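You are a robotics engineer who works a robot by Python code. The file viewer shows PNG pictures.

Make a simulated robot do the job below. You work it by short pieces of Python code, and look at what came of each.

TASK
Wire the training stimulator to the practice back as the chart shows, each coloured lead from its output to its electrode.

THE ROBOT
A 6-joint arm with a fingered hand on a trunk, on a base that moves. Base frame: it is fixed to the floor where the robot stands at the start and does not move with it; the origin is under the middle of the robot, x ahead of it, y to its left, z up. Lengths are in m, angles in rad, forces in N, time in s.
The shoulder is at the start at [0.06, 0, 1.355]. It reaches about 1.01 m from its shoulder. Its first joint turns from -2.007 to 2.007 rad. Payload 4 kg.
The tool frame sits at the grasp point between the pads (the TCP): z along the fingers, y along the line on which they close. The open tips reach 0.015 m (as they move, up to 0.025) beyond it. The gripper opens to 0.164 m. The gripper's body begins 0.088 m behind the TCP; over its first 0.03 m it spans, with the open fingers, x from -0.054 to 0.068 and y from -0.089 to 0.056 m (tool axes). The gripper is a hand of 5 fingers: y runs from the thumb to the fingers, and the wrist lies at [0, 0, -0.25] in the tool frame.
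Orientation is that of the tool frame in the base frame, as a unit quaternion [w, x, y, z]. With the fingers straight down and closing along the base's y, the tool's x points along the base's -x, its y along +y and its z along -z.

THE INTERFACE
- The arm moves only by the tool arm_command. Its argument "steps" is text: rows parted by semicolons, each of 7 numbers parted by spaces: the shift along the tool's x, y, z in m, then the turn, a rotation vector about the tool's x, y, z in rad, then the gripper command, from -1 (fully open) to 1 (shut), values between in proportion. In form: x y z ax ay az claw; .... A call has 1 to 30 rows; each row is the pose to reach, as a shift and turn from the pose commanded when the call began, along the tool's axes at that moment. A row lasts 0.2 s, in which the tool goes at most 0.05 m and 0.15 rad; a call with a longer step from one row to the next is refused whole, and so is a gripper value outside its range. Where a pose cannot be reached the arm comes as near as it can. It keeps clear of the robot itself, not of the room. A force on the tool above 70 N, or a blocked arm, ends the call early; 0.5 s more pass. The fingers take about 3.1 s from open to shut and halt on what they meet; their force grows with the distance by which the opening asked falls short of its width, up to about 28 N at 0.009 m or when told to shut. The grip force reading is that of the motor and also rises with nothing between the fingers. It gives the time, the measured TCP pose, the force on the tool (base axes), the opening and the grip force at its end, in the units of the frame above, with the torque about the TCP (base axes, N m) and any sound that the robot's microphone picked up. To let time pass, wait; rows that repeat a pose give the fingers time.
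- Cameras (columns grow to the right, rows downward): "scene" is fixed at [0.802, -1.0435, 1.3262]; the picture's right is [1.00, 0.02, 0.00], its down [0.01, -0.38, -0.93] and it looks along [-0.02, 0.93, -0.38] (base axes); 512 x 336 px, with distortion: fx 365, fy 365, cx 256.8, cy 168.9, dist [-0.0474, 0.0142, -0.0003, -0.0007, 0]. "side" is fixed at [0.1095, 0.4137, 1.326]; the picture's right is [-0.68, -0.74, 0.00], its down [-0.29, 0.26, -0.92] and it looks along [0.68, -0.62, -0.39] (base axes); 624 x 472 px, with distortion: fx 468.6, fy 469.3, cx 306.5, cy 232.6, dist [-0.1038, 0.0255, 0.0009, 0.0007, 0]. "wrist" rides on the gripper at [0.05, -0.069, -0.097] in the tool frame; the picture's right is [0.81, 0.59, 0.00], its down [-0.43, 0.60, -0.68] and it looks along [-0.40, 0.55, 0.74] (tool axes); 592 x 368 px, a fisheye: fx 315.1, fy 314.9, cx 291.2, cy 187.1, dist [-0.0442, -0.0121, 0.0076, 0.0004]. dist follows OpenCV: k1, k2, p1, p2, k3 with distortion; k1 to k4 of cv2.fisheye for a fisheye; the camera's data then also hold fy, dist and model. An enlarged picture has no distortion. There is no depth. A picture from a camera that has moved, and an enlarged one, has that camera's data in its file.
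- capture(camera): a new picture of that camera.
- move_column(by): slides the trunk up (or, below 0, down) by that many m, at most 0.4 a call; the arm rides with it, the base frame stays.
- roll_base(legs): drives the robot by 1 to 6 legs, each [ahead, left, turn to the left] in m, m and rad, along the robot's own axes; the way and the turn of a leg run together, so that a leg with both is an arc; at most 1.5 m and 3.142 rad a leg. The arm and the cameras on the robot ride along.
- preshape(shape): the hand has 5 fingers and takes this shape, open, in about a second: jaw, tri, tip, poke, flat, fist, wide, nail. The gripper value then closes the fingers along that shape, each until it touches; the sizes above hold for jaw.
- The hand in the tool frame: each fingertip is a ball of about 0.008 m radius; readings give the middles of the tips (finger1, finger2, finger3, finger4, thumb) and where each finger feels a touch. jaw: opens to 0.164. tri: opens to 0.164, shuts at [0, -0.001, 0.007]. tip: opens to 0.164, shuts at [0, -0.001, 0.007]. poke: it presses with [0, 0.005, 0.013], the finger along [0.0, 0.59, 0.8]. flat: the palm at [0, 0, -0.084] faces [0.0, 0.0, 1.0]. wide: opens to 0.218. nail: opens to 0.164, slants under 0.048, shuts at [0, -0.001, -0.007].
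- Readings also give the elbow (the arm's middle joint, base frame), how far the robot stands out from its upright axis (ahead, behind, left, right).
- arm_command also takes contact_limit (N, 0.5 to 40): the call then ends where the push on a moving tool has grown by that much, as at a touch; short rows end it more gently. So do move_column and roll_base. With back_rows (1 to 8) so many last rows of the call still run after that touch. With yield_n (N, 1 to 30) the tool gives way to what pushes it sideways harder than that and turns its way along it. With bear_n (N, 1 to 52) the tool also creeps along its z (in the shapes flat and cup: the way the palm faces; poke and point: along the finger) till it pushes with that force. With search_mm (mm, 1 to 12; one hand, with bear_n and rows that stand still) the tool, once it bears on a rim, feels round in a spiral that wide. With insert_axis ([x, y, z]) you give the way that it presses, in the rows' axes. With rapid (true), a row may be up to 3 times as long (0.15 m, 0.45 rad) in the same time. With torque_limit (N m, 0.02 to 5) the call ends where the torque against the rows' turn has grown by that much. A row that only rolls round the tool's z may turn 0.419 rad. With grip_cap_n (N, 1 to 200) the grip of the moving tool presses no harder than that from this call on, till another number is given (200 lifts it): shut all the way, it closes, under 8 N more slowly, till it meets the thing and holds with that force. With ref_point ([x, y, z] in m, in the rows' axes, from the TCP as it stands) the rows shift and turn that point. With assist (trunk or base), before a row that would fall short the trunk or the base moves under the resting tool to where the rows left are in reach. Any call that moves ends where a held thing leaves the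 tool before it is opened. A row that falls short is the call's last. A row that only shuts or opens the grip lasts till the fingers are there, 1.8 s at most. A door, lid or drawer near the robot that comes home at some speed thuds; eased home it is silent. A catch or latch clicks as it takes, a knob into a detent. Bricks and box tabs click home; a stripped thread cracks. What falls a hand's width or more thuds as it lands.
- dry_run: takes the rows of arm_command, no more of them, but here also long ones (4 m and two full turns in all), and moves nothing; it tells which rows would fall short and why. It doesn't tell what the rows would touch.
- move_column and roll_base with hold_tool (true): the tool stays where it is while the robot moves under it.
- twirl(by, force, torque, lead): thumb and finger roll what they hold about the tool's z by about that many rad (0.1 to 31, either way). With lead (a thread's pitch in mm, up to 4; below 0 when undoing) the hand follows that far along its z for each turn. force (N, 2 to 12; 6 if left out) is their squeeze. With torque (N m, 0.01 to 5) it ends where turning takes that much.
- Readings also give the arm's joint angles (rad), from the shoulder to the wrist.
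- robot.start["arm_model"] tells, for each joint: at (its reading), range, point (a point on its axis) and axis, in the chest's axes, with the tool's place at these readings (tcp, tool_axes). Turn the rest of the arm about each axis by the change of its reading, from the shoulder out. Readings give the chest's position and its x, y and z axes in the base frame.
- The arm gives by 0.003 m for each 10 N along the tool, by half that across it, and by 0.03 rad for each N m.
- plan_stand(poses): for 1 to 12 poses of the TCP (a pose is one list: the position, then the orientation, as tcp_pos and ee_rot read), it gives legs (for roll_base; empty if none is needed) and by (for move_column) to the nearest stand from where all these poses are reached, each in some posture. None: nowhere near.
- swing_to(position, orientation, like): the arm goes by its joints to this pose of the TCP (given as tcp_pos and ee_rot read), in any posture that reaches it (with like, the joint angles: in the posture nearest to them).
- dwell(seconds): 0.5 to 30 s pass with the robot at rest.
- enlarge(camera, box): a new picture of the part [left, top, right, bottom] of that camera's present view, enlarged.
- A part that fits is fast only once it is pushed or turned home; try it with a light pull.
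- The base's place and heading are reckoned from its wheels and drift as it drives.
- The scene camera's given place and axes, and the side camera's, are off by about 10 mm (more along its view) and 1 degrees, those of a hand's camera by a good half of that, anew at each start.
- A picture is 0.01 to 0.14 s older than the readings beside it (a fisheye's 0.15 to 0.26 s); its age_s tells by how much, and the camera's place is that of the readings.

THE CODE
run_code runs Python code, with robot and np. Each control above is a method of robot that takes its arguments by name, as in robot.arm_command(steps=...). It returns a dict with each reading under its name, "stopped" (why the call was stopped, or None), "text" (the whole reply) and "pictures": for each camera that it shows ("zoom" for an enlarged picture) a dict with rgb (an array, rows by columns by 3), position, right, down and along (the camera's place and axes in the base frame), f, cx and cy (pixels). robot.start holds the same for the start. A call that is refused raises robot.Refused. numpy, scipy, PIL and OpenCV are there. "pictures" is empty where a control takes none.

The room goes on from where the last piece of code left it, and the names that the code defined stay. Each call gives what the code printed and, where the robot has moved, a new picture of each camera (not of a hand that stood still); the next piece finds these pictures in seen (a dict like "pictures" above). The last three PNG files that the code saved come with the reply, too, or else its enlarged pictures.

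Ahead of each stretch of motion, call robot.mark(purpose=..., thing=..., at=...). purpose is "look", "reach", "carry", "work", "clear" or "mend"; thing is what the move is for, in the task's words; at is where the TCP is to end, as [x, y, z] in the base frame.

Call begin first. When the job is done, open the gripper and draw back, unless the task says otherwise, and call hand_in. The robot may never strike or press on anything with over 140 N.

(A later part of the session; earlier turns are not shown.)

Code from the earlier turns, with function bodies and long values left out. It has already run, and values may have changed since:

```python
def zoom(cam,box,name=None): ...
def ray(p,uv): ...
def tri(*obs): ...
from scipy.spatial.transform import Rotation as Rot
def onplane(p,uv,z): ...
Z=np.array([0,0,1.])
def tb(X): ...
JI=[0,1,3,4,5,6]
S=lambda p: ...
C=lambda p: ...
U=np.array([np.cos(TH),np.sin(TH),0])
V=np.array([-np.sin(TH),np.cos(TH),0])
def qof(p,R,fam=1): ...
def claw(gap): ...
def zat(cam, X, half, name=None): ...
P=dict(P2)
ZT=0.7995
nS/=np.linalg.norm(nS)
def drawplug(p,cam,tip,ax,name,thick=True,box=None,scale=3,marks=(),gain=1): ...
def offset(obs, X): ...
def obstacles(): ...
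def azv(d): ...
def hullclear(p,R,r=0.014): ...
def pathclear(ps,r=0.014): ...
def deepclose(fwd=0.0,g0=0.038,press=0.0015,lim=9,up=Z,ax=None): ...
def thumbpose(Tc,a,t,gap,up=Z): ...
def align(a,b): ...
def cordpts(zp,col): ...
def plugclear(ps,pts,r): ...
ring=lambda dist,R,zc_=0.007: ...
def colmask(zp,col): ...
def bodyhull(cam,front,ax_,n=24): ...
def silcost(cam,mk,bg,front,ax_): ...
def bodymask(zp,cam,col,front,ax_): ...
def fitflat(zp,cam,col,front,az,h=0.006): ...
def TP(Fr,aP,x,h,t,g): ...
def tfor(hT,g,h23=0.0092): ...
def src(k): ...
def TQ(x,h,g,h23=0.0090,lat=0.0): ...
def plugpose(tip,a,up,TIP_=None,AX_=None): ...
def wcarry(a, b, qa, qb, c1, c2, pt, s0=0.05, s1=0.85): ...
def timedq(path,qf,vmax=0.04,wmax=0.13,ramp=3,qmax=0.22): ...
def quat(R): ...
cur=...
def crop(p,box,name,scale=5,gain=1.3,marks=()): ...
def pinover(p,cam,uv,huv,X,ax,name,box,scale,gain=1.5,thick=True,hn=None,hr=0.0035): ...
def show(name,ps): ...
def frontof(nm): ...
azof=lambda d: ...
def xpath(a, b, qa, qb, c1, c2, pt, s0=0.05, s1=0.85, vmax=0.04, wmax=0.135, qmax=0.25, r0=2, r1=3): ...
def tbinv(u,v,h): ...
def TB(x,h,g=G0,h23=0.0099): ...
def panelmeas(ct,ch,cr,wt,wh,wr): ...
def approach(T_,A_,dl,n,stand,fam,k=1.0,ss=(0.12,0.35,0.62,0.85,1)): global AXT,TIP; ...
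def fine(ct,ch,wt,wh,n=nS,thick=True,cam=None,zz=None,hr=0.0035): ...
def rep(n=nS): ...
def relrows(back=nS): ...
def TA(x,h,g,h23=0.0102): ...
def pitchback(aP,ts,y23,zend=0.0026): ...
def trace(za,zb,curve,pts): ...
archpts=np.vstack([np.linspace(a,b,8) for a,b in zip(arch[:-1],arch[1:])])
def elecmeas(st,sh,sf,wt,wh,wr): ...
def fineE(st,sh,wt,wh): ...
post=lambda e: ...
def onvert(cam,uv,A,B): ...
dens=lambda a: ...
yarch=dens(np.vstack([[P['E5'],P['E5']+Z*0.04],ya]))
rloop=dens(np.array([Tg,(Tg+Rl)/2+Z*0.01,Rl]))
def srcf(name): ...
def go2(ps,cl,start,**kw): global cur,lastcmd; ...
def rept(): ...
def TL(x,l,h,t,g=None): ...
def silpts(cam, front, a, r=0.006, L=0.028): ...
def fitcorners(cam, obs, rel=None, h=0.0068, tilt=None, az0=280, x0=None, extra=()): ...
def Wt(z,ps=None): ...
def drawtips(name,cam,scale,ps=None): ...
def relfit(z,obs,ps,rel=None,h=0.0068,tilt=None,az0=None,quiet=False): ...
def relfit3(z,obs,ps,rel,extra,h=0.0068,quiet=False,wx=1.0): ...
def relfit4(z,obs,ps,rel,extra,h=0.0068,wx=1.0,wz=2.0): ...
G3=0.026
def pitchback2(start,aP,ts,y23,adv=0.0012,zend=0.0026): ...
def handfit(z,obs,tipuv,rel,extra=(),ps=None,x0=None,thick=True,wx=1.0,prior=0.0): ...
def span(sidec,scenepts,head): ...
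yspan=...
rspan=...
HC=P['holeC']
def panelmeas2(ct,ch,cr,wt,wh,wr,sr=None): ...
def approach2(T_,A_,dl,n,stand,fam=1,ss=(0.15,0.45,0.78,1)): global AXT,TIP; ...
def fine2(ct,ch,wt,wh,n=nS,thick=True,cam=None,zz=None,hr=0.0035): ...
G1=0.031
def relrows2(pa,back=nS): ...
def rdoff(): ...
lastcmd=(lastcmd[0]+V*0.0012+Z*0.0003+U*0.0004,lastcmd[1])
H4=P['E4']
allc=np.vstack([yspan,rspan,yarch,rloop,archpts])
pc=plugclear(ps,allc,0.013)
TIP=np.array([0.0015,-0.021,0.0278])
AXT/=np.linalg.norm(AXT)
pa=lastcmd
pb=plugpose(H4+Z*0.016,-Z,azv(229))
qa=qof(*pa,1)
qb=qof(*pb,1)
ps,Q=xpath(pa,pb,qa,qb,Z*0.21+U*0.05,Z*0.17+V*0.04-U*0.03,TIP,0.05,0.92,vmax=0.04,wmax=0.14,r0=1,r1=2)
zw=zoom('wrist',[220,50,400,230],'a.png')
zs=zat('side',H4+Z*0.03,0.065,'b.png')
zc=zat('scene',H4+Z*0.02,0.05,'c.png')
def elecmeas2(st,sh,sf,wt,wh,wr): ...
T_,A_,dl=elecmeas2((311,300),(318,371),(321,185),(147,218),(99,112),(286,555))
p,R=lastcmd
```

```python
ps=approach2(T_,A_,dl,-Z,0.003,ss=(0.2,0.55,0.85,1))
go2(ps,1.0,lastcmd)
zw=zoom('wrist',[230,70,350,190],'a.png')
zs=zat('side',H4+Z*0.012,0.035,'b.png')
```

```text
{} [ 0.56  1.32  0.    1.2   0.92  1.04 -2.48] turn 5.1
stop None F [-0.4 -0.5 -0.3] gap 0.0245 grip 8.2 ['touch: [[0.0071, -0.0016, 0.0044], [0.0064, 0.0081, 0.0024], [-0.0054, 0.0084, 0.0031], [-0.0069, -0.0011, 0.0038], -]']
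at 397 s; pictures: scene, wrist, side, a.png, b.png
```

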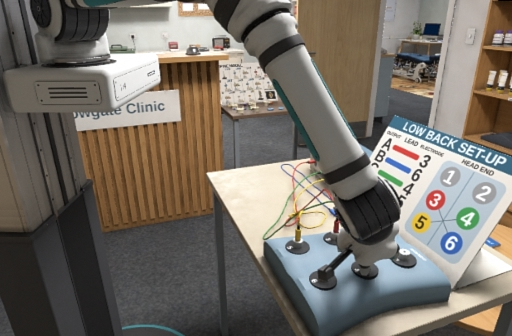

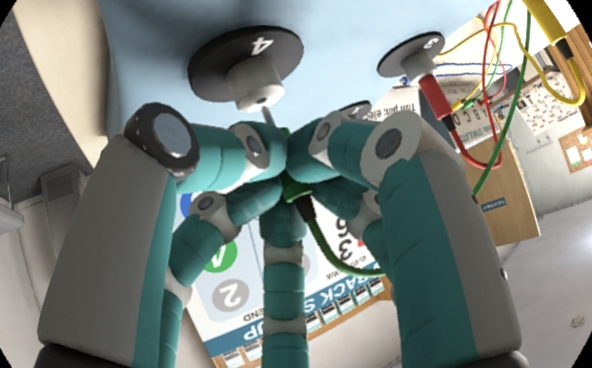

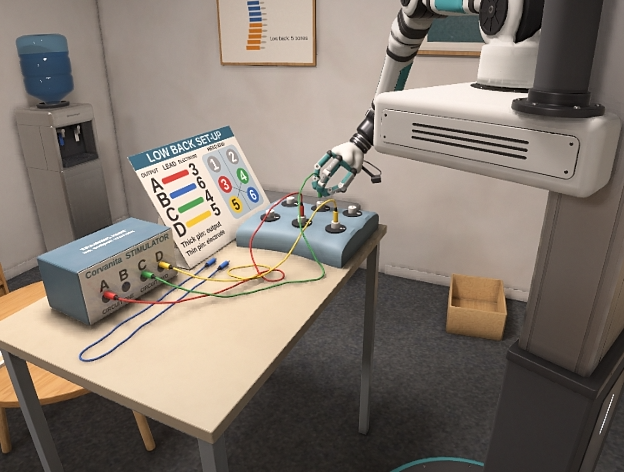

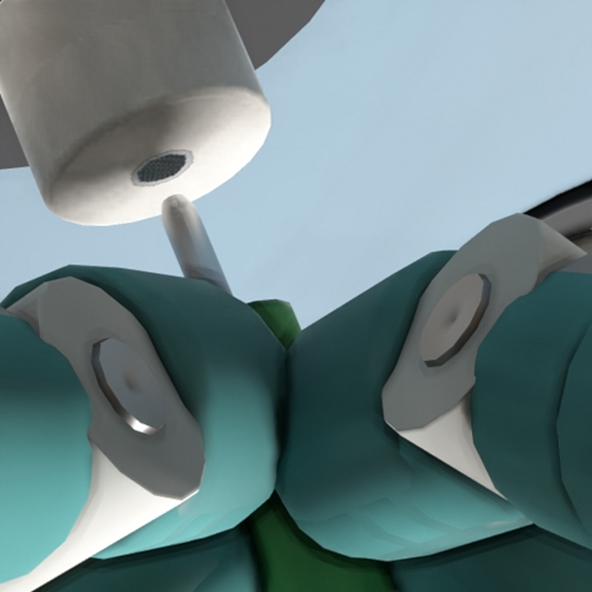

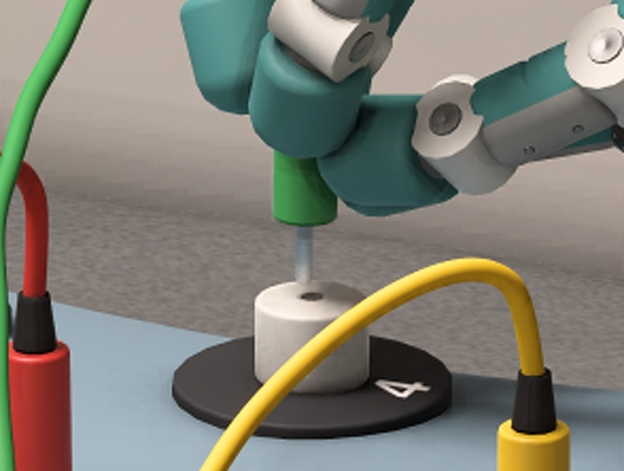

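```python
dl=fine2((304,284),(311.5,296.5),(173,200),(162,168),-Z,False,S(zs),zs,0.0027); print('uvz',np.round([dl@U,dl@V,dl@Z],4))
```

```text
resid mm [np.float64(0.02), np.float64(0.01)] sd mm [0.5312 0.4368 0.4045]
offset [-0.0013 -0.0006 -0.0025]
uvz [-0.0014 -0.0005 -0.0025]
at 397 s; pictures: a.png, b.png
```

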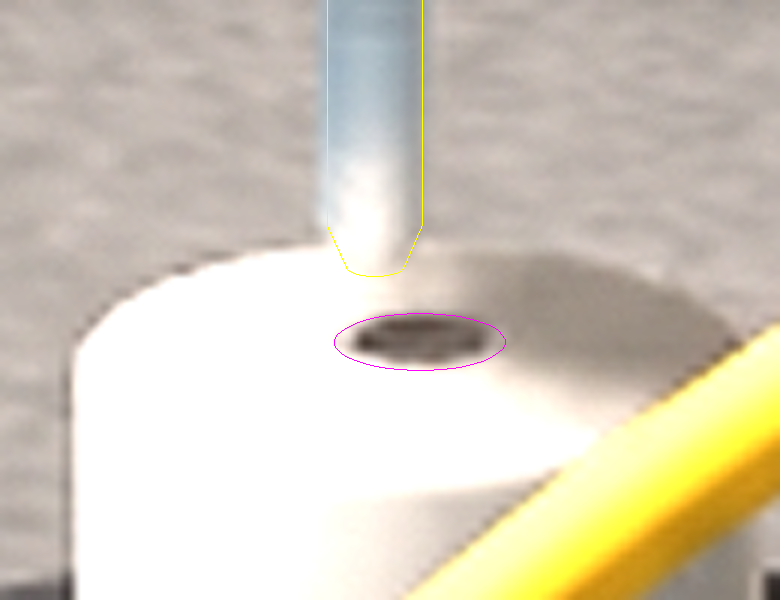

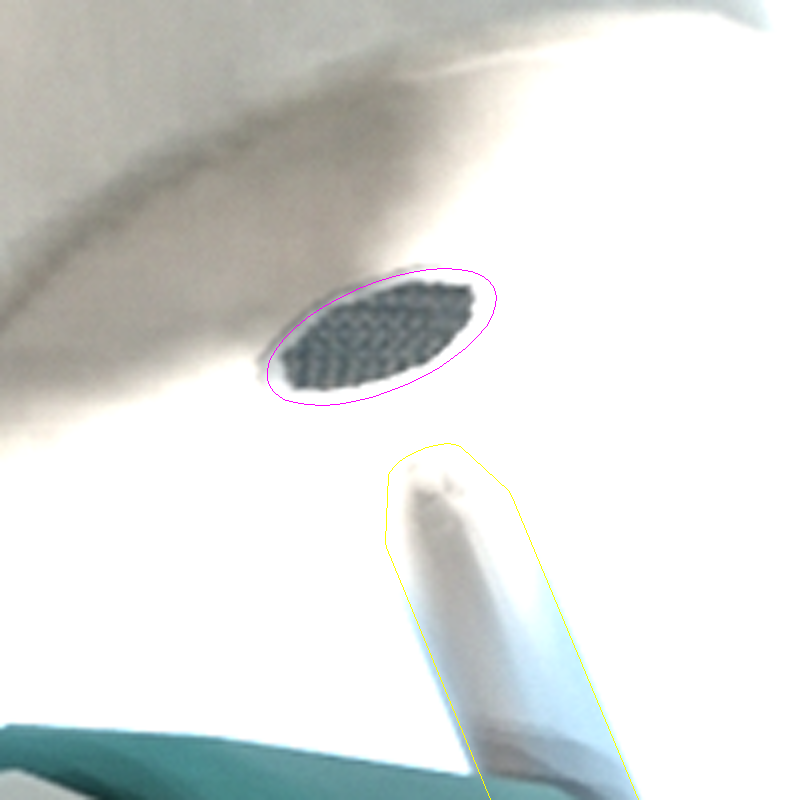

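```python
dl=dl-U*0.0001
p0,R0=lastcmd; off=dl-Z*dl[2]; D0=-dl[2]
robot.mark(purpose='work',thing='green lead, thin pin into electrode 4',at=list(map(float,p0+dl-Z*0.0135)))
ps=[(p0+off-Z*(D0+d),R0) for d in (-0.0024,-0.0016,0.0,0.002,0.004,0.006,0.008,0.0095,0.011,0.0125)]
go2(ps,1.0,lastcmd,contact_limit=4.5); rep(-Z)
zw=zoom('wrist',[230,70,350,190],'a.png'); zs=zat('side',H4+Z*0.012,0.035,'b.png')
```

```text
stop stopped in row 10: the force on the tool changed by as much as was asked; the commanded pose now lies on the row's line, as far along as the tool got F [0.2 0.6 0.8] gap 0.0245 grip 8.1 ['touch: [[0.0069, -0.001, 0.0038], [0.006, 0.0092, 0.0034], [-0.0058, 0.0078, 0.0028], [-0.0067, -0.0013, 0.0038], -]']
moved [ 0.0005 -0.0019 -0.0101] depth 0.0076 F [0.4 0.5 0.8]
at 400 s; pictures: scene, wrist, side, a.png, b.png
```

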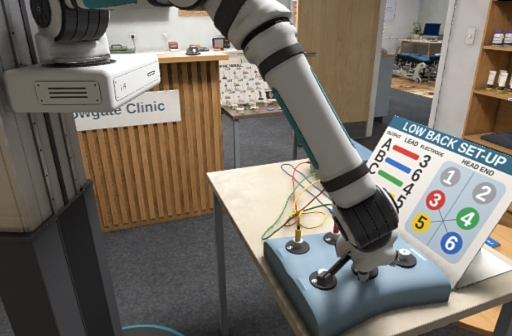

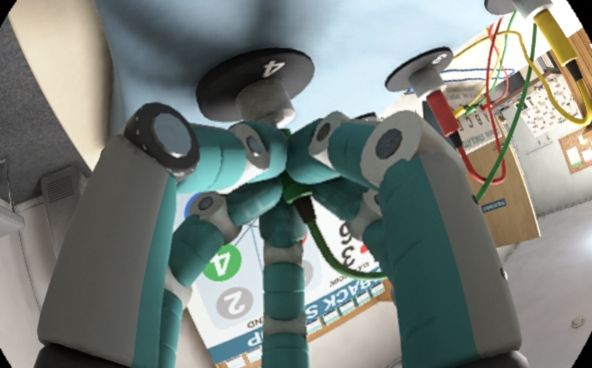

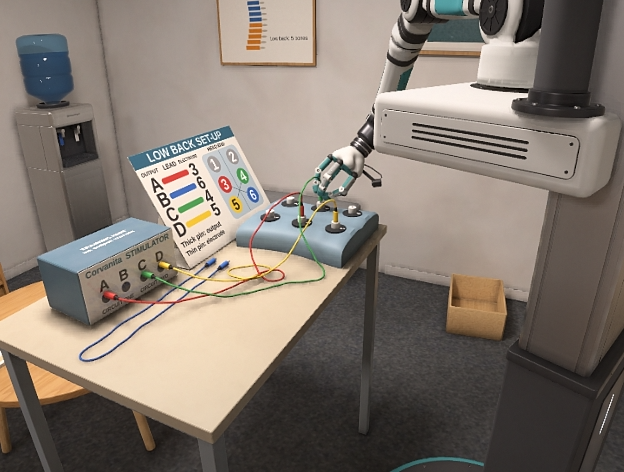

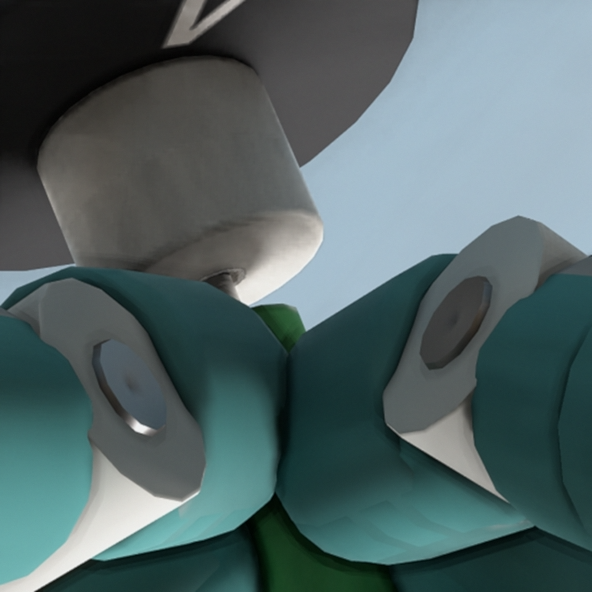

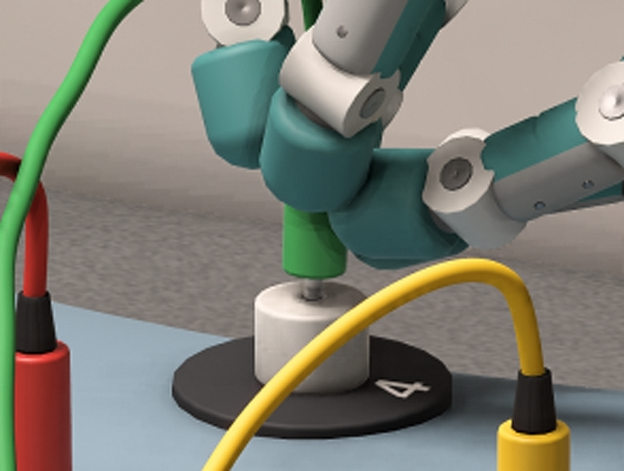

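```python
st=(p0+off-Z*(D0+0.0083),R0)
ps=[(st[0]-Z*d,R0) for d in (0.0005,0.002,0.0035,0.005,0.0065,0.008,0.0095,0.0108,0.012)]
go2(ps,1.0,st,contact_limit=18,grip_cap_n=14); rep(-Z)
zw=zoom('wrist',[230,70,350,190],'a.png'); zs=zat('side',H4+Z*0.012,0.035,'b.png')
```

```text
stop None F [-2.3  0.3 11.5] gap 0.0232 grip 14.3 ['touch: [[0.0067, -0.0018, 0.0054], [0.0056, 0.0074, 0.0032], [-0.0076, 0.0076, 0.0026], [-0.006, -0.0014, 0.003], -]', 'heard: snap']
moved [ 0.0009 -0.0027 -0.0179] depth 0.0154 F [-2.1  1.  11.5]
at 402 s; pictures: scene, wrist, side, a.png, b.png
```

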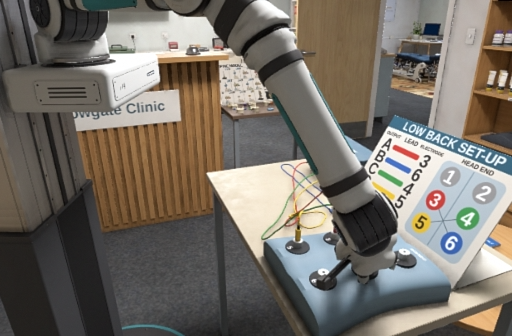

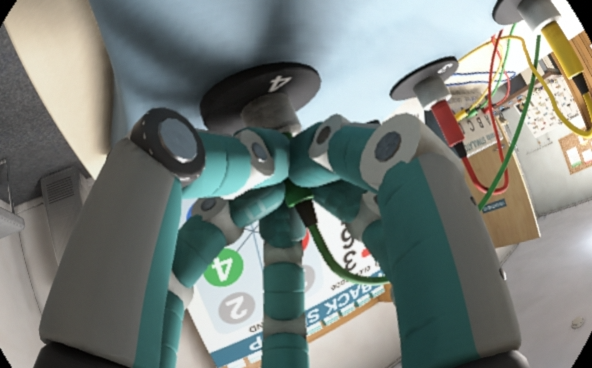

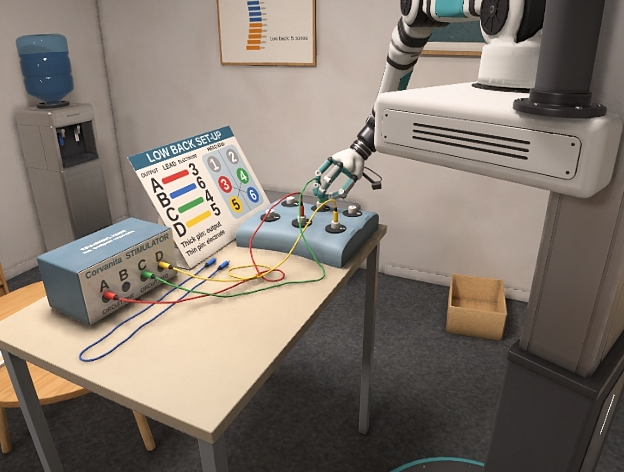

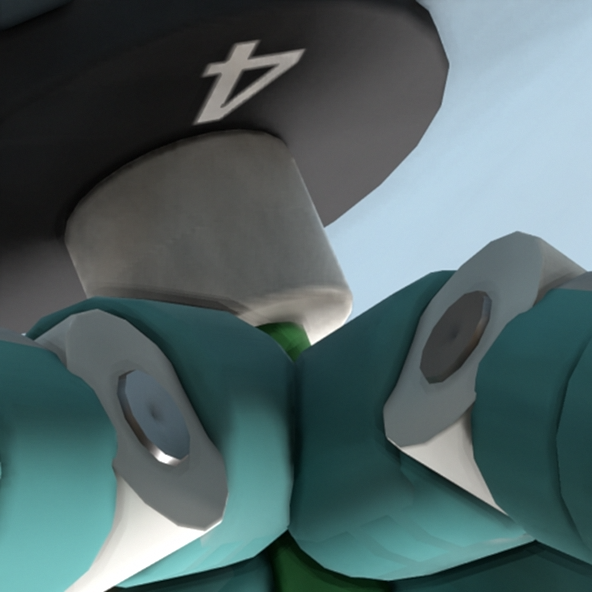

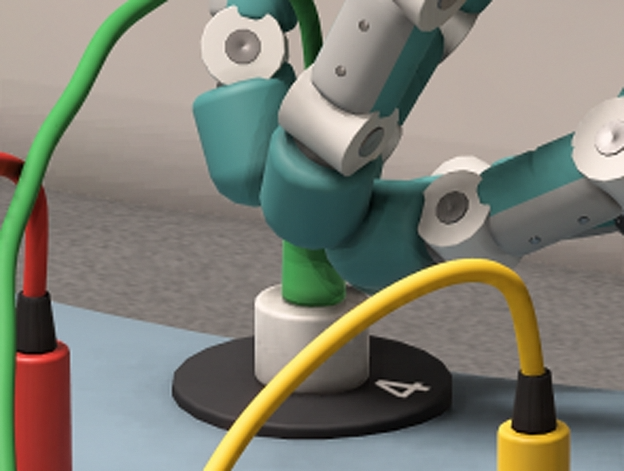

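```python
p2,R2=lastcmd
ps=[(p2+Z*d,R2) for d in (0.003,0.0055,0.0072,0.0084,0.0084,0.0084)]
go2(ps,1.0,lastcmd,contact_limit=20); rep(-Z)
zs=zat('side',H4+Z*0.012,0.035,'a.png')
Xa=tbinv(0.86,-0.46,0.01); za=zat('side',Xa,0.14,'b.png'); zb=zat('scene',Xa,0.14,'c.png')
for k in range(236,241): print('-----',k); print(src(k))
```

```text
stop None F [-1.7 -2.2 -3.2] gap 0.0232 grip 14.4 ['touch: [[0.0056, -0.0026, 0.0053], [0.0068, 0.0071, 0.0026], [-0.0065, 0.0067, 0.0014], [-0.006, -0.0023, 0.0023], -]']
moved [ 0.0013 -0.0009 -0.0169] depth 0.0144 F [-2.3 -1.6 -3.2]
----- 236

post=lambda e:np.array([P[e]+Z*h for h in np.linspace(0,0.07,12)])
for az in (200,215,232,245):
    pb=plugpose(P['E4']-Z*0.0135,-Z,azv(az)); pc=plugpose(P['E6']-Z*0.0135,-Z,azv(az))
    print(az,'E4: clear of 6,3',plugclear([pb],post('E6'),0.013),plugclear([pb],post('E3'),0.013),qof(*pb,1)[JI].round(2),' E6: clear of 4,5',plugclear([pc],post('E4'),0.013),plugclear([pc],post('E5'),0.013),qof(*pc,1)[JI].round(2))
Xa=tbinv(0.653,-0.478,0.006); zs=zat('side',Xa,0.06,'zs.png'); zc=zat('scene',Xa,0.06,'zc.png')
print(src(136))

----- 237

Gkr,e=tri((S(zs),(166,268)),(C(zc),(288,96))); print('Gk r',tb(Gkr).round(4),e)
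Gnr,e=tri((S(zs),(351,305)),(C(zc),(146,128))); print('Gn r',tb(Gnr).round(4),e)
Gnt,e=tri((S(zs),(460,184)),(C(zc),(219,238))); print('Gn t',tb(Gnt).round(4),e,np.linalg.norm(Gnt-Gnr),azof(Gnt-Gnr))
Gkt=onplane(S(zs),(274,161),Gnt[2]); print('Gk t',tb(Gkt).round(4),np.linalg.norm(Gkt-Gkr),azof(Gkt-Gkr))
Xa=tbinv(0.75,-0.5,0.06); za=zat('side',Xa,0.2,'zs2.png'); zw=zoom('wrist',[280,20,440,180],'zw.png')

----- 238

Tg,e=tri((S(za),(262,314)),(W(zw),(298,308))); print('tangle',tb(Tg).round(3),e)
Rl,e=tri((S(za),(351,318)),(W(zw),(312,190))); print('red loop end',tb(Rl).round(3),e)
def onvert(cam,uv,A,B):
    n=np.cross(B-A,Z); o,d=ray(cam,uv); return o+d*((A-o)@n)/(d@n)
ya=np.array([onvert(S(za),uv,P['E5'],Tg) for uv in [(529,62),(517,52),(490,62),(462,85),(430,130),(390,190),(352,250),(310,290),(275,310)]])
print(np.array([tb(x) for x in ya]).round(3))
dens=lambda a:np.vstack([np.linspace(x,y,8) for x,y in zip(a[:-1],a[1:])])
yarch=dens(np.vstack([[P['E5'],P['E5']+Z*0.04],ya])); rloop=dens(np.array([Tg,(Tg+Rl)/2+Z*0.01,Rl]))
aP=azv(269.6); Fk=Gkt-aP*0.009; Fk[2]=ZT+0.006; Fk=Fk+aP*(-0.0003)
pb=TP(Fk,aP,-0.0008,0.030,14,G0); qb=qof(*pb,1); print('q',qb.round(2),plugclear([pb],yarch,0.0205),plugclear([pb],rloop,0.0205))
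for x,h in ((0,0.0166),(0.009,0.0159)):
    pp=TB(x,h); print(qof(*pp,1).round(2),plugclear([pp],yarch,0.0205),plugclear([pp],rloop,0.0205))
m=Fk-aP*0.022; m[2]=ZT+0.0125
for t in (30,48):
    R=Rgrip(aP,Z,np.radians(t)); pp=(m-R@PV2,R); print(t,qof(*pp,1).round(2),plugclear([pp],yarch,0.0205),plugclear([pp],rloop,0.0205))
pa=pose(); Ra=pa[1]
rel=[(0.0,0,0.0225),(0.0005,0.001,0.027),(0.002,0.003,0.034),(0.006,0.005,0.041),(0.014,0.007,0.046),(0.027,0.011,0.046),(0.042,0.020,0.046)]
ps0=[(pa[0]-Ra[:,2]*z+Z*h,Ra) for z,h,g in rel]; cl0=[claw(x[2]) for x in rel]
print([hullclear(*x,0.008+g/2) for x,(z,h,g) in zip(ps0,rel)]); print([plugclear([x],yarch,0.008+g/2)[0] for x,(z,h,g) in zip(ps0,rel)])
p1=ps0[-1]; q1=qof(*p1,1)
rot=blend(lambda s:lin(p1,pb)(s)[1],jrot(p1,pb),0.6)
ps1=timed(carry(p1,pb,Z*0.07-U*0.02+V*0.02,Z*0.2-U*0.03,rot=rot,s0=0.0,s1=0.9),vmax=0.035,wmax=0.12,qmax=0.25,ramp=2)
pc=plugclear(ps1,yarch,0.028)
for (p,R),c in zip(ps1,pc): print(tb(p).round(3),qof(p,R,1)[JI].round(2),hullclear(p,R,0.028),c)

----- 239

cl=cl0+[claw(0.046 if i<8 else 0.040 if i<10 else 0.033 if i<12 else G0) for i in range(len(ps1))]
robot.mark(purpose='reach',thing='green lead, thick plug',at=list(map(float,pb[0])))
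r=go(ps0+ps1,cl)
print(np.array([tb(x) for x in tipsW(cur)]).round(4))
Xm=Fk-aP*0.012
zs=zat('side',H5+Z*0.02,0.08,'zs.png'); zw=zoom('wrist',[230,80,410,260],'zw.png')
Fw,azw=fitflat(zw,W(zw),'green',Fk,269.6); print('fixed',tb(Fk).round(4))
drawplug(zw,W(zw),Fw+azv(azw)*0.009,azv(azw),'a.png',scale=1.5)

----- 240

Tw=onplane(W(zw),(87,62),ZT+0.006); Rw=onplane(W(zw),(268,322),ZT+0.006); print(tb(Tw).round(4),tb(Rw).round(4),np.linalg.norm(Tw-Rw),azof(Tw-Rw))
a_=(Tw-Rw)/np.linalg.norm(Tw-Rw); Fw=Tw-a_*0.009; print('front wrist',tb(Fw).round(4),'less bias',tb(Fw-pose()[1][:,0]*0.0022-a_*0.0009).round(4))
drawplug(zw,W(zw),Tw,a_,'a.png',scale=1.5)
at 403 s; pictures: scene, wrist, side, a.png, b.png, c.png
```

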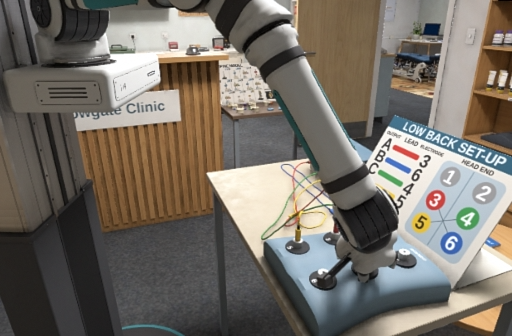

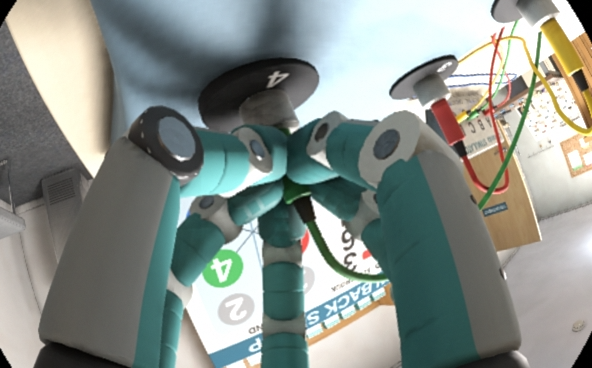

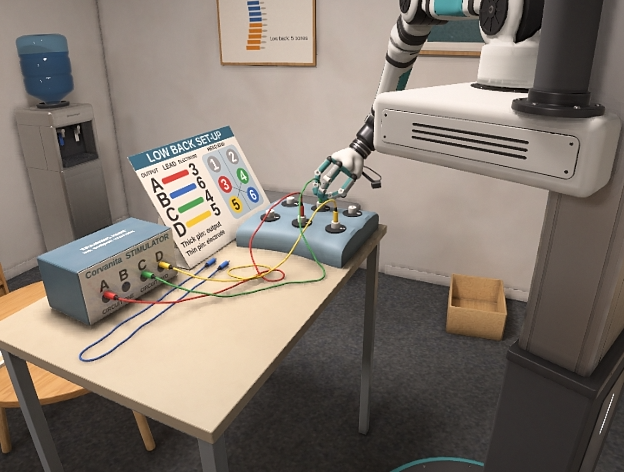

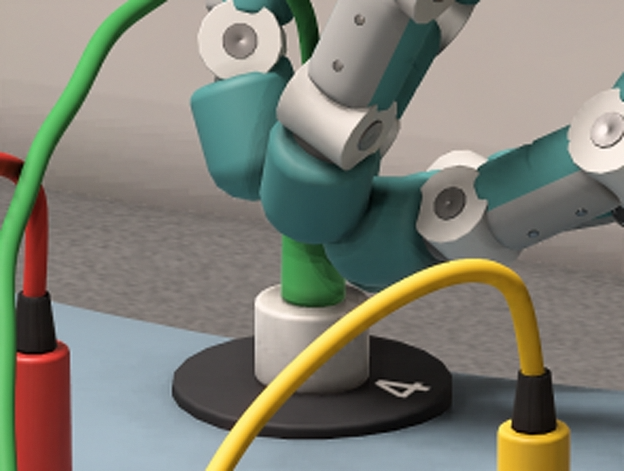

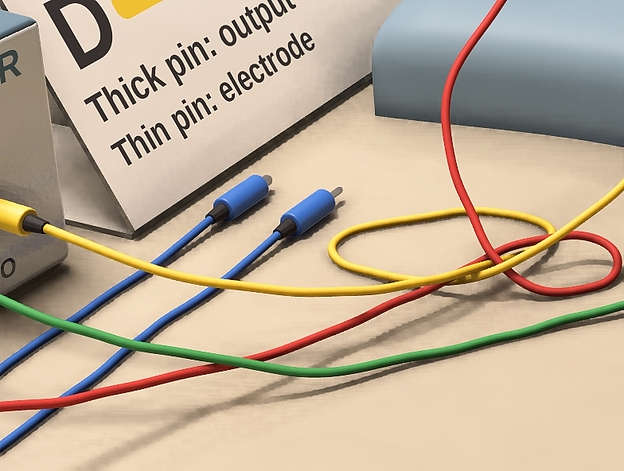

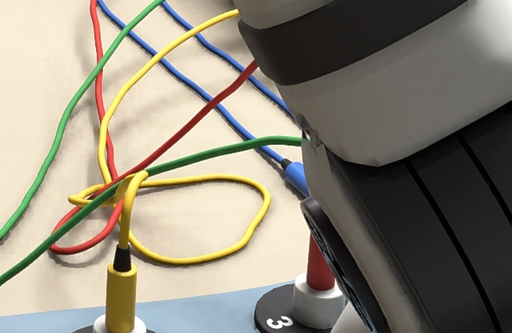

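```python
zs=zat('side',tbinv(0.895,-0.48,0.006),0.06,'a.png')
ob=obstacles()
for k in ('chart','stim','back'):
    c,Rm,hs_=ob[k]; print(k,tb(c).round(3),np.array([[x@U,x@V,x@Z] for x in Rm.T]).round(2).tolist(),np.round(hs_,3))
print(srcf('fingerpts')); print(srcf('handpts'))
for uv in [(135,238),(250,163),(370,85)]: print(tb(onplane(S(za),uv,ZT)).round(4))
print('yellow loop',[tb(onplane(S(za),uv,ZT+0.003)).round(3).tolist() for uv in [(332,250),(345,236),(370,226),(420,216),(470,212),(520,217),(345,265),(400,278)]])
```

```text
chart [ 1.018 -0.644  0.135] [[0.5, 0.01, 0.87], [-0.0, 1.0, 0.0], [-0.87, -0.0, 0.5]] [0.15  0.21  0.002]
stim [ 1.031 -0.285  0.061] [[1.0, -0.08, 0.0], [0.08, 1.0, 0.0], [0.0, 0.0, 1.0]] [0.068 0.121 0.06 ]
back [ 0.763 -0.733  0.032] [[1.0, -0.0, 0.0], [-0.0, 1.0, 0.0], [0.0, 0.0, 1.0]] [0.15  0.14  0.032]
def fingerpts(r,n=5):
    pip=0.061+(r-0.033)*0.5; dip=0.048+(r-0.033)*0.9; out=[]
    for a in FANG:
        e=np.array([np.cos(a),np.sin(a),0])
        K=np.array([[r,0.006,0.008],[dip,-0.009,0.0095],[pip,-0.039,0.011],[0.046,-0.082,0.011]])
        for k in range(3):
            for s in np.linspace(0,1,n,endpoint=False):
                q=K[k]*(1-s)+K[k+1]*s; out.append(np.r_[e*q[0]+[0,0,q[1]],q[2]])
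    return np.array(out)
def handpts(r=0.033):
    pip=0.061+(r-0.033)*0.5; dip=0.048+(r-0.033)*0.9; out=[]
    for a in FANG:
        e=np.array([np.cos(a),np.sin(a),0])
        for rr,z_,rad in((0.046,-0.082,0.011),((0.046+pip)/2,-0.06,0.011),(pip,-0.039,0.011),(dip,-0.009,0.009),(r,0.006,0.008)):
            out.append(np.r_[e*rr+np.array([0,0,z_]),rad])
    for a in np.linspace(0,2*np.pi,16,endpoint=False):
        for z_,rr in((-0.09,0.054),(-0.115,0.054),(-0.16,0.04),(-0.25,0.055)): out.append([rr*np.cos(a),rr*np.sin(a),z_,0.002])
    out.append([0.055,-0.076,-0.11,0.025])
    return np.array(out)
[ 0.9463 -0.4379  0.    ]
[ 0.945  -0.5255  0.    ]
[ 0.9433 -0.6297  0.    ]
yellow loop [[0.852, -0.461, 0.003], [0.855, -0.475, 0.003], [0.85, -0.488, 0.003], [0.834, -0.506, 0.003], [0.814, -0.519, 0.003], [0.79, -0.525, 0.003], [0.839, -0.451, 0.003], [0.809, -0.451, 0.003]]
at 403 s; pictures: a.png
```

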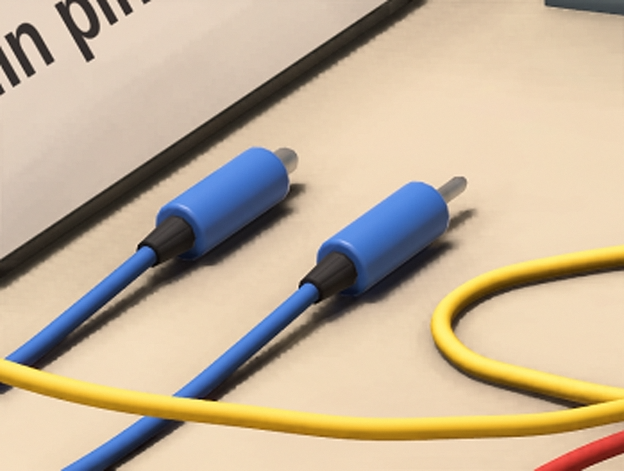

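```python
yl=trace(za,zb,[(470,280),(430,282),(400,278),(370,273),(345,265),(332,252),(336,240),(352,231),(375,224),(420,216),(470,212),(520,217),(550,226)],[(160,180),(190,178),(220,178),(245,182),(262,191),(268,202),(262,220),(250,240),(232,253),(205,259),(175,260),(150,255)])
yloop=dens(yl)
for n,uv in [('thin tip',(463,182)),('thin rel',(310,290)),('thick tip',(292,157)),('thick rel',(148,253))]: print(n,tb(onplane(S(zs),uv,ZT+0.0063)).round(4))
print(tb(tri((S(zs),(310,290)),(C(zb),(284,161)))[0]).round(4))
gsp=trace(za,zb,[(0,300),(60,325),(130,345),(200,358),(260,367),(320,372),(400,360),(470,345),(550,325),(620,308)],[(150,10),(125,35),(100,65),(70,105),(55,150),(35,195),(10,230)])
gspan=dens(np.vstack([[HC,HC-nS*0.038],gsp]))
```

```text
[ 0.807 -0.448  0.005] 0.0; [ 0.825 -0.449  0.003] 0.0001; [ 0.829 -0.475  0.016] 0.0; [ 0.853 -0.461  0.002] 0.0; [ 0.858 -0.471  0.   ] 0.0; [ 0.853 -0.486  0.002] 0.0; [ 0.856 -0.477 -0.014] 0.0; [ 0.825 -0.516  0.001] 0.0; [ 0.83  -0.491 -0.022] 0.0; [ 0.793 -0.526  0.002] 0.0; [ 0.778 -0.523  0.003] 0.0001; [ 0.768 -0.516  0.006] 0.0017; 
thin tip [ 0.8798 -0.5094  0.0063]
thin rel [ 0.8804 -0.4586  0.0063]
thick tip [ 0.9176 -0.5048  0.0063]
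thick rel [ 0.9184 -0.4585  0.0063]
[ 0.8794 -0.4571  0.0074]
[ 0.869 -0.308  0.038] 0.0002; [ 0.847 -0.318  0.03 ] 0.0002; [ 0.823 -0.334  0.021] 0.0; [ 0.793 -0.357  0.01 ] 0.0001; [ 0.768 -0.393  0.003] 0.0001; [ 0.738 -0.434  0.001] 0.0002; [ 0.71  -0.465  0.003] 0.0;
at 403 s; pictures: none, as the robot has not moved
```

```python
Xg_old=tbinv(0.633,-0.4929,0.0068)-azv(269.7)*0.005
zs_o=zat('side',Xg_old,0.05); zc_o=zat('scene',Xg_old,0.05)
ps_o=TP(tbinv(0.633,-0.4929,0.0068)+azv(269.7)*0.0017-np.cross(Z,azv(269.7))*0.0005,azv(269.7),0.0134,0.0115,2.7,G1); ps_o=(ps_o[0]+V*0.0015+U*0.0005,ps_o[1])
F_o=np.array([[0.0221,-0.0074,0.0059],[0.014,0.0191,0.0055],[-0.0143,0.0192,0.0065],[-0.0214,-0.0071,0.0071],[-0.0003,-0.0226,0.0079]])
def prof(cam,k,uvs,toff):
    p,R=ps_o; c=p+R@F_o[k]; e=R@np.r_[F_o[k,:2],0]; e/=np.linalg.norm(e); tr=np.cross(Z,e); tr/=np.linalg.norm(tr)
    if tr@(cam['position']-c)<0: tr=-tr
    out=[]
    for uv in uvs:
        o,d=ray(cam,uv); X=o+d*((c+tr*toff-o)@tr)/(d@tr); out.append((round(((X-c)@e)*1e3,1),round((X[2]-ZT)*1e3,1)))
    print('finger',k+1,'ball h %.1f'%((c[2]-ZT)*1e3),'view %.0f'%np.degrees(np.arccos(abs(d@tr)/np.linalg.norm(d[:2]))),out)
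prof(S(zs_o),0,[(405,262),(425,288),(455,296),(480,290),(510,270),(535,252),(552,232)],0.0076)
prof(S(zs_o),0,[(532,185)],0.009)
prof(S(zs_o),2,[(215,300),(190,325),(165,332),(130,327),(100,315),(75,292),(62,270)],0.0076)
prof(S(zs_o),2,[(105,238)],0.009)
prof(C(zc_o),0,[(190,205),(170,226),(143,232),(120,227),(95,212),(80,198),(73,183)],0.0076)
prof(C(zc_o),0,[(114,154)],0.009)
prof(C(zc_o),3,[(365,188),(395,180),(420,165),(443,140)],0.0076)
prof(C(zc_o),3,[(434,92)],0.009)
```

```text
finger 1 ball h 11.6 view 3 [(np.float64(-4.9), np.float64(8.9)), (np.float64(-1.7), np.float64(4.2)), (np.float64(3.2), np.float64(3.0)), (np.float64(7.3), np.float64(4.4)), (np.float64(12.3), np.float64(8.4)), (np.float64(16.4), np.float64(12.0)), (np.float64(19.1), np.float64(15.9))]
finger 1 ball h 11.6 view 4 [(np.float64(16.0), np.float64(25.1))]
finger 3 ball h 9.8 view 26 [(np.float64(-4.3), np.float64(5.5)), (np.float64(0.5), np.float64(2.1)), (np.float64(5.1), np.float64(2.1)), (np.float64(11.3), np.float64(4.8)), (np.float64(16.6), np.float64(8.6)), (np.float64(20.8), np.float64(14.0)), (np.float64(22.8), np.float64(18.7))]
finger 3 ball h 9.8 view 27 [(np.float64(15.6), np.float64(23.3))]
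finger 1 ball h 11.6 view 35 [(np.float64(-3.4), np.float64(6.3)), (np.float64(1.8), np.float64(3.3)), (np.float64(8.7), np.float64(4.7)), (np.float64(14.5), np.float64(8.2)), (np.float64(20.7), np.float64(14.2)), (np.float64(24.4), np.float64(19.0)), (np.float64(26.0), np.float64(23.2))]
finger 1 ball h 11.6 view 35 [(np.float64(16.8), np.float64(27.0))]
finger 4 ball h 10.4 view 3 [(np.float64(2.4), np.float64(3.0)), (np.float64(8.7), np.float64(4.8)), (np.float64(13.9), np.float64(8.4)), (np.float64(18.8), np.float64(14.3))]
finger 4 ball h 10.4 view 3 [(np.float64(16.9), np.float64(26.8))]
at 403 s; pictures: 849_zoom.png, 850_zoom.png
```

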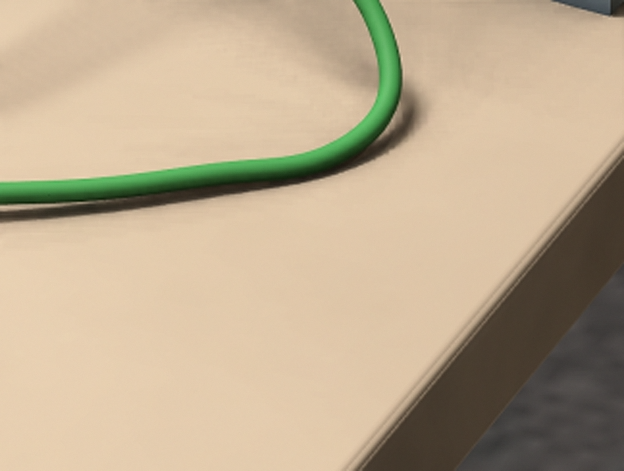

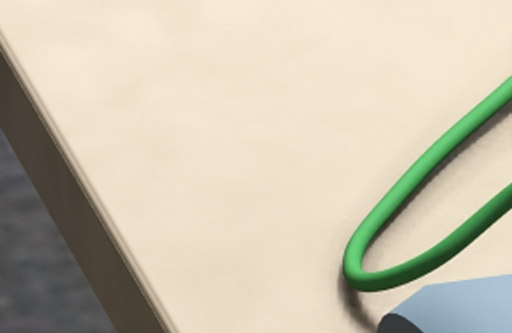

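```python
aP=azv(269.5); Fk=tbinv(0.8799,-0.4955,0.0063)
G4=0.030
def TLr(x,l,h,t,g,roll=2.0):
    p,R=TL(x,l,h,t,g); c=Fk+np.cross(Z,aP)*l*1e-3+aP*x*1e-3; c=np.array([c[0],c[1],ZT+h*1e-3])
    Q=Rot.from_rotvec(aP*np.radians(roll)).as_matrix()
    if (Q@np.cross(Z,aP))[2]*roll<0: Q=Q.T
    return c+Q@(p-c),Q@R
garch=dens(np.array([tbinv(*x) for x in [(0.762,-0.79,0.125),(0.762,-0.785,0.16),(0.765,-0.76,0.175),(0.75,-0.71,0.15),(0.72,-0.65,0.11),(0.68,-0.59,0.06),(0.655,-0.55,0.01)]]))
allc=np.vstack([yspan,rspan,gspan,yarch,rloop,archpts,garch])
for x,h,t in ((10.5,22,5.5),(12.8,11,2.7)):
    pp=TLr(x,0,h,t,G4); print(qof(*pp,1)[JI].round(2),qof(*pp,-1)[JI].round(2),hullclear(*pp,0.023),plugclear([pp],allc,0.023))
pb0=TL(12.8,0,11,2.7,G3)
for pp in pitchback2(pb0,aP,(4,7,12,19,26,33,39.5,45,48.5),0.018,zend=0.006):
    print(qof(*pp,1)[JI].round(2),hullclear(*pp,0.0215),plugclear([pp],yspan,0.0215),plugclear([pp],gspan,0.0215),plugclear([pp],yloop,0.0215))
print(qof(*lastcmd,1)[JI].round(2),cur['joint angles'])
```

```text
[-0.32  1.33  1.26 -0.19  0.52 -1.45] [-0.32  1.33  1.26  2.95 -0.52  1.69] {'table': 0.0103} [0.045]
[-0.3   1.36  1.24 -0.09  0.51 -1.56] [-0.3   1.36  1.24  3.05 -0.51  1.58] {'table': 0.0013} [0.04]
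[-0.31  1.37  1.2  -0.13  0.57 -1.53] {'table': 0.0022} [0.05] [0.087] [-0.0]
[-0.33  1.37  1.2  -0.23  0.58 -1.43] {'table': 0.0023} [0.048] [0.086] [-0.0]
[-0.36  1.38  1.2  -0.38  0.6  -1.26] {'table': 0.0024} [0.044] [0.082] [0.0]
[-0.41  1.39  1.18 -0.56  0.66 -1.07] {'table': 0.0028} [0.04] [0.078] [0.0]
[-0.46  1.42  1.15 -0.7   0.75 -0.92] {'table': 0.0036} [0.036] [0.074] [0.001]
[-0.51  1.46  1.1  -0.8   0.85 -0.81] {'table': 0.0048} [0.032] [0.071] [0.002]
[-0.55  1.51  1.03 -0.88  0.96 -0.74] {'table': 0.0063} [0.024] [0.066] [0.002]
[-0.58  1.56  0.97 -0.93  1.05 -0.7 ] {'table': 0.0077} [0.016] [0.056] [0.003]
[-0.6   1.6   0.92 -0.95  1.12 -0.69] {'table': 0.0077} [0.012] [0.05] [0.003]
[ 0.56  1.35  1.18  0.92  1.04 -2.49] [0.559, 1.354, 0.0, 1.166, 0.916, 1.038, -2.473]
at 403 s; pictures: none, as the robot has not moved
```

```python
pa=(lastcmd[0]-Z*0.002,lastcmd[1]); Ra=pa[1]
rel=[(0.0,0,0.0225),(0.0005,0.001,0.027),(0.002,0.003,0.034),(0.006,0.005,0.041),(0.014,0.007,0.046),(0.027,0.011,0.046),(0.042,0.020,0.046)]
ps0=[(pa[0]-Ra[:,2]*z+Z*h,Ra) for z,h,g in rel]; cl0=[claw(x[2]) for x in rel]
print([hullclear(*x,0.008+g/2) for x,(z,h,g) in zip(ps0,rel)])
pb=TLr(11.0,0,23,5.5,G4); qb=qof(*pb,1)
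p1=ps0[-1]; q1=qof(*p1,1)
ps1,Q=xpath(p1,pb,q1,qb,Z*0.15-Ra[:,2]*0.04,Z*0.27-U*0.04+V*0.02,np.zeros(3),0.12,0.8,vmax=0.04,wmax=0.14,r0=0,r1=3)
pc=plugclear(ps1,allc,0.028)
for (p,R),q,c in zip(ps1,Q,pc): print(tb(p).round(3),q[JI].round(2),hullclear(p,R,0.028),c)
```

```text
[{'E4': -0.0014, 'D4': 0.0125, 'back': 0.013}, {'E4': 0.0003, 'D4': 0.0124, 'back': 0.013}, {'E4': 0.0038, 'D4': 0.0135, 'back': 0.0138}, {'E4': 0.0096}, {}, {}, {}]
[ 0.735 -0.815  0.192] [ 0.61  1.14  1.33  0.88  1.09 -2.47] {} 0.034
[ 0.738 -0.799  0.226] [ 0.58  1.03  1.42  0.84  1.06 -2.43] {} 0.047
[ 0.745 -0.771  0.248] [ 0.5   0.93  1.5   0.73  1.01 -2.33] {} 0.052
[ 0.754 -0.742  0.26 ] [ 0.41  0.86  1.56  0.61  0.94 -2.22] {} 0.056
[ 0.764 -0.711  0.265] [ 0.31  0.8   1.61  0.49  0.88 -2.1 ] {} 0.066
[ 0.776 -0.678  0.264] [ 0.2   0.76  1.65  0.37  0.81 -1.98] {} 0.08
[ 0.789 -0.643  0.258] [ 0.09  0.75  1.68  0.24  0.75 -1.86] {} 0.084
[ 0.802 -0.61   0.246] [-0.01  0.76  1.7   0.12  0.68 -1.75] {} 0.08
[ 0.815 -0.579  0.23 ] [-0.1   0.78  1.71  0.01  0.62 -1.65] {} 0.08
[ 0.827 -0.551  0.208] [-0.18  0.83  1.69 -0.08  0.58 -1.56] {} 0.077
[ 0.84  -0.526  0.182] [-0.24  0.89  1.66 -0.16  0.54 -1.49] {} 0.075
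[ 0.851 -0.507  0.152] [-0.28  0.97  1.6  -0.19  0.52 -1.45] {} 0.071
[ 0.861 -0.493  0.119] [-0.31  1.07  1.51 -0.19  0.52 -1.45] {} 0.067
[ 0.87  -0.485  0.083] [-0.32  1.17  1.42 -0.19  0.52 -1.45] {} 0.061
[ 0.875 -0.482  0.055] [-0.32  1.25  1.34 -0.19  0.52 -1.45] {} 0.053
[ 0.878 -0.482  0.037] [-0.32  1.3   1.29 -0.19  0.52 -1.45] {} 0.047
[ 0.88  -0.483  0.028] [-0.32  1.33  1.26 -0.19  0.52 -1.45] {'table': 0.0108} 0.045
at 403 s; pictures: none, as the robot has not moved
```

```python
cl=cl0+[claw(0.046 if i<7 else 0.040 if i<9 else 0.0345 if i<11 else G4) for i in range(len(ps1))]
robot.mark(purpose='reach',thing='blue lead, thin plug',at=list(map(float,pb[0])))
go2(ps0+ps1,cl,lastcmd); rept(); print(cur['fingertips'])
Xg=Fk-aP*0.005+U*0.008
zw=zoom('wrist',[230,80,410,260],'a.png'); zc=zat('scene',Xg,0.06,'b.png'); zs=zat('side',Xg,0.06,'c.png')
```

```text
stop None F [-0.4  0.1  0.3] gap 0.029 grip 0.1 []
F along -0.2 lat -0.3 z 0.3
f1 x -2.6 lat -21.8 h 22.8 | f2 x -27.8 lat -12.9 h 20.8 | f3 x -27.2 lat 13.6 h 21.4 | f4 x -2.4 lat 21.3 h 23.7 | th x 13.9 lat -0.6 h 25.1 | 
[[0.0218, -0.0068, 0.007], [0.013, 0.0185, 0.0068], [-0.0135, 0.018, 0.0071], [-0.0214, -0.0069, 0.0075], [0.0005, -0.0233, 0.007]]
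at 409 s; pictures: scene, wrist, side, a.png, b.png, c.png
```

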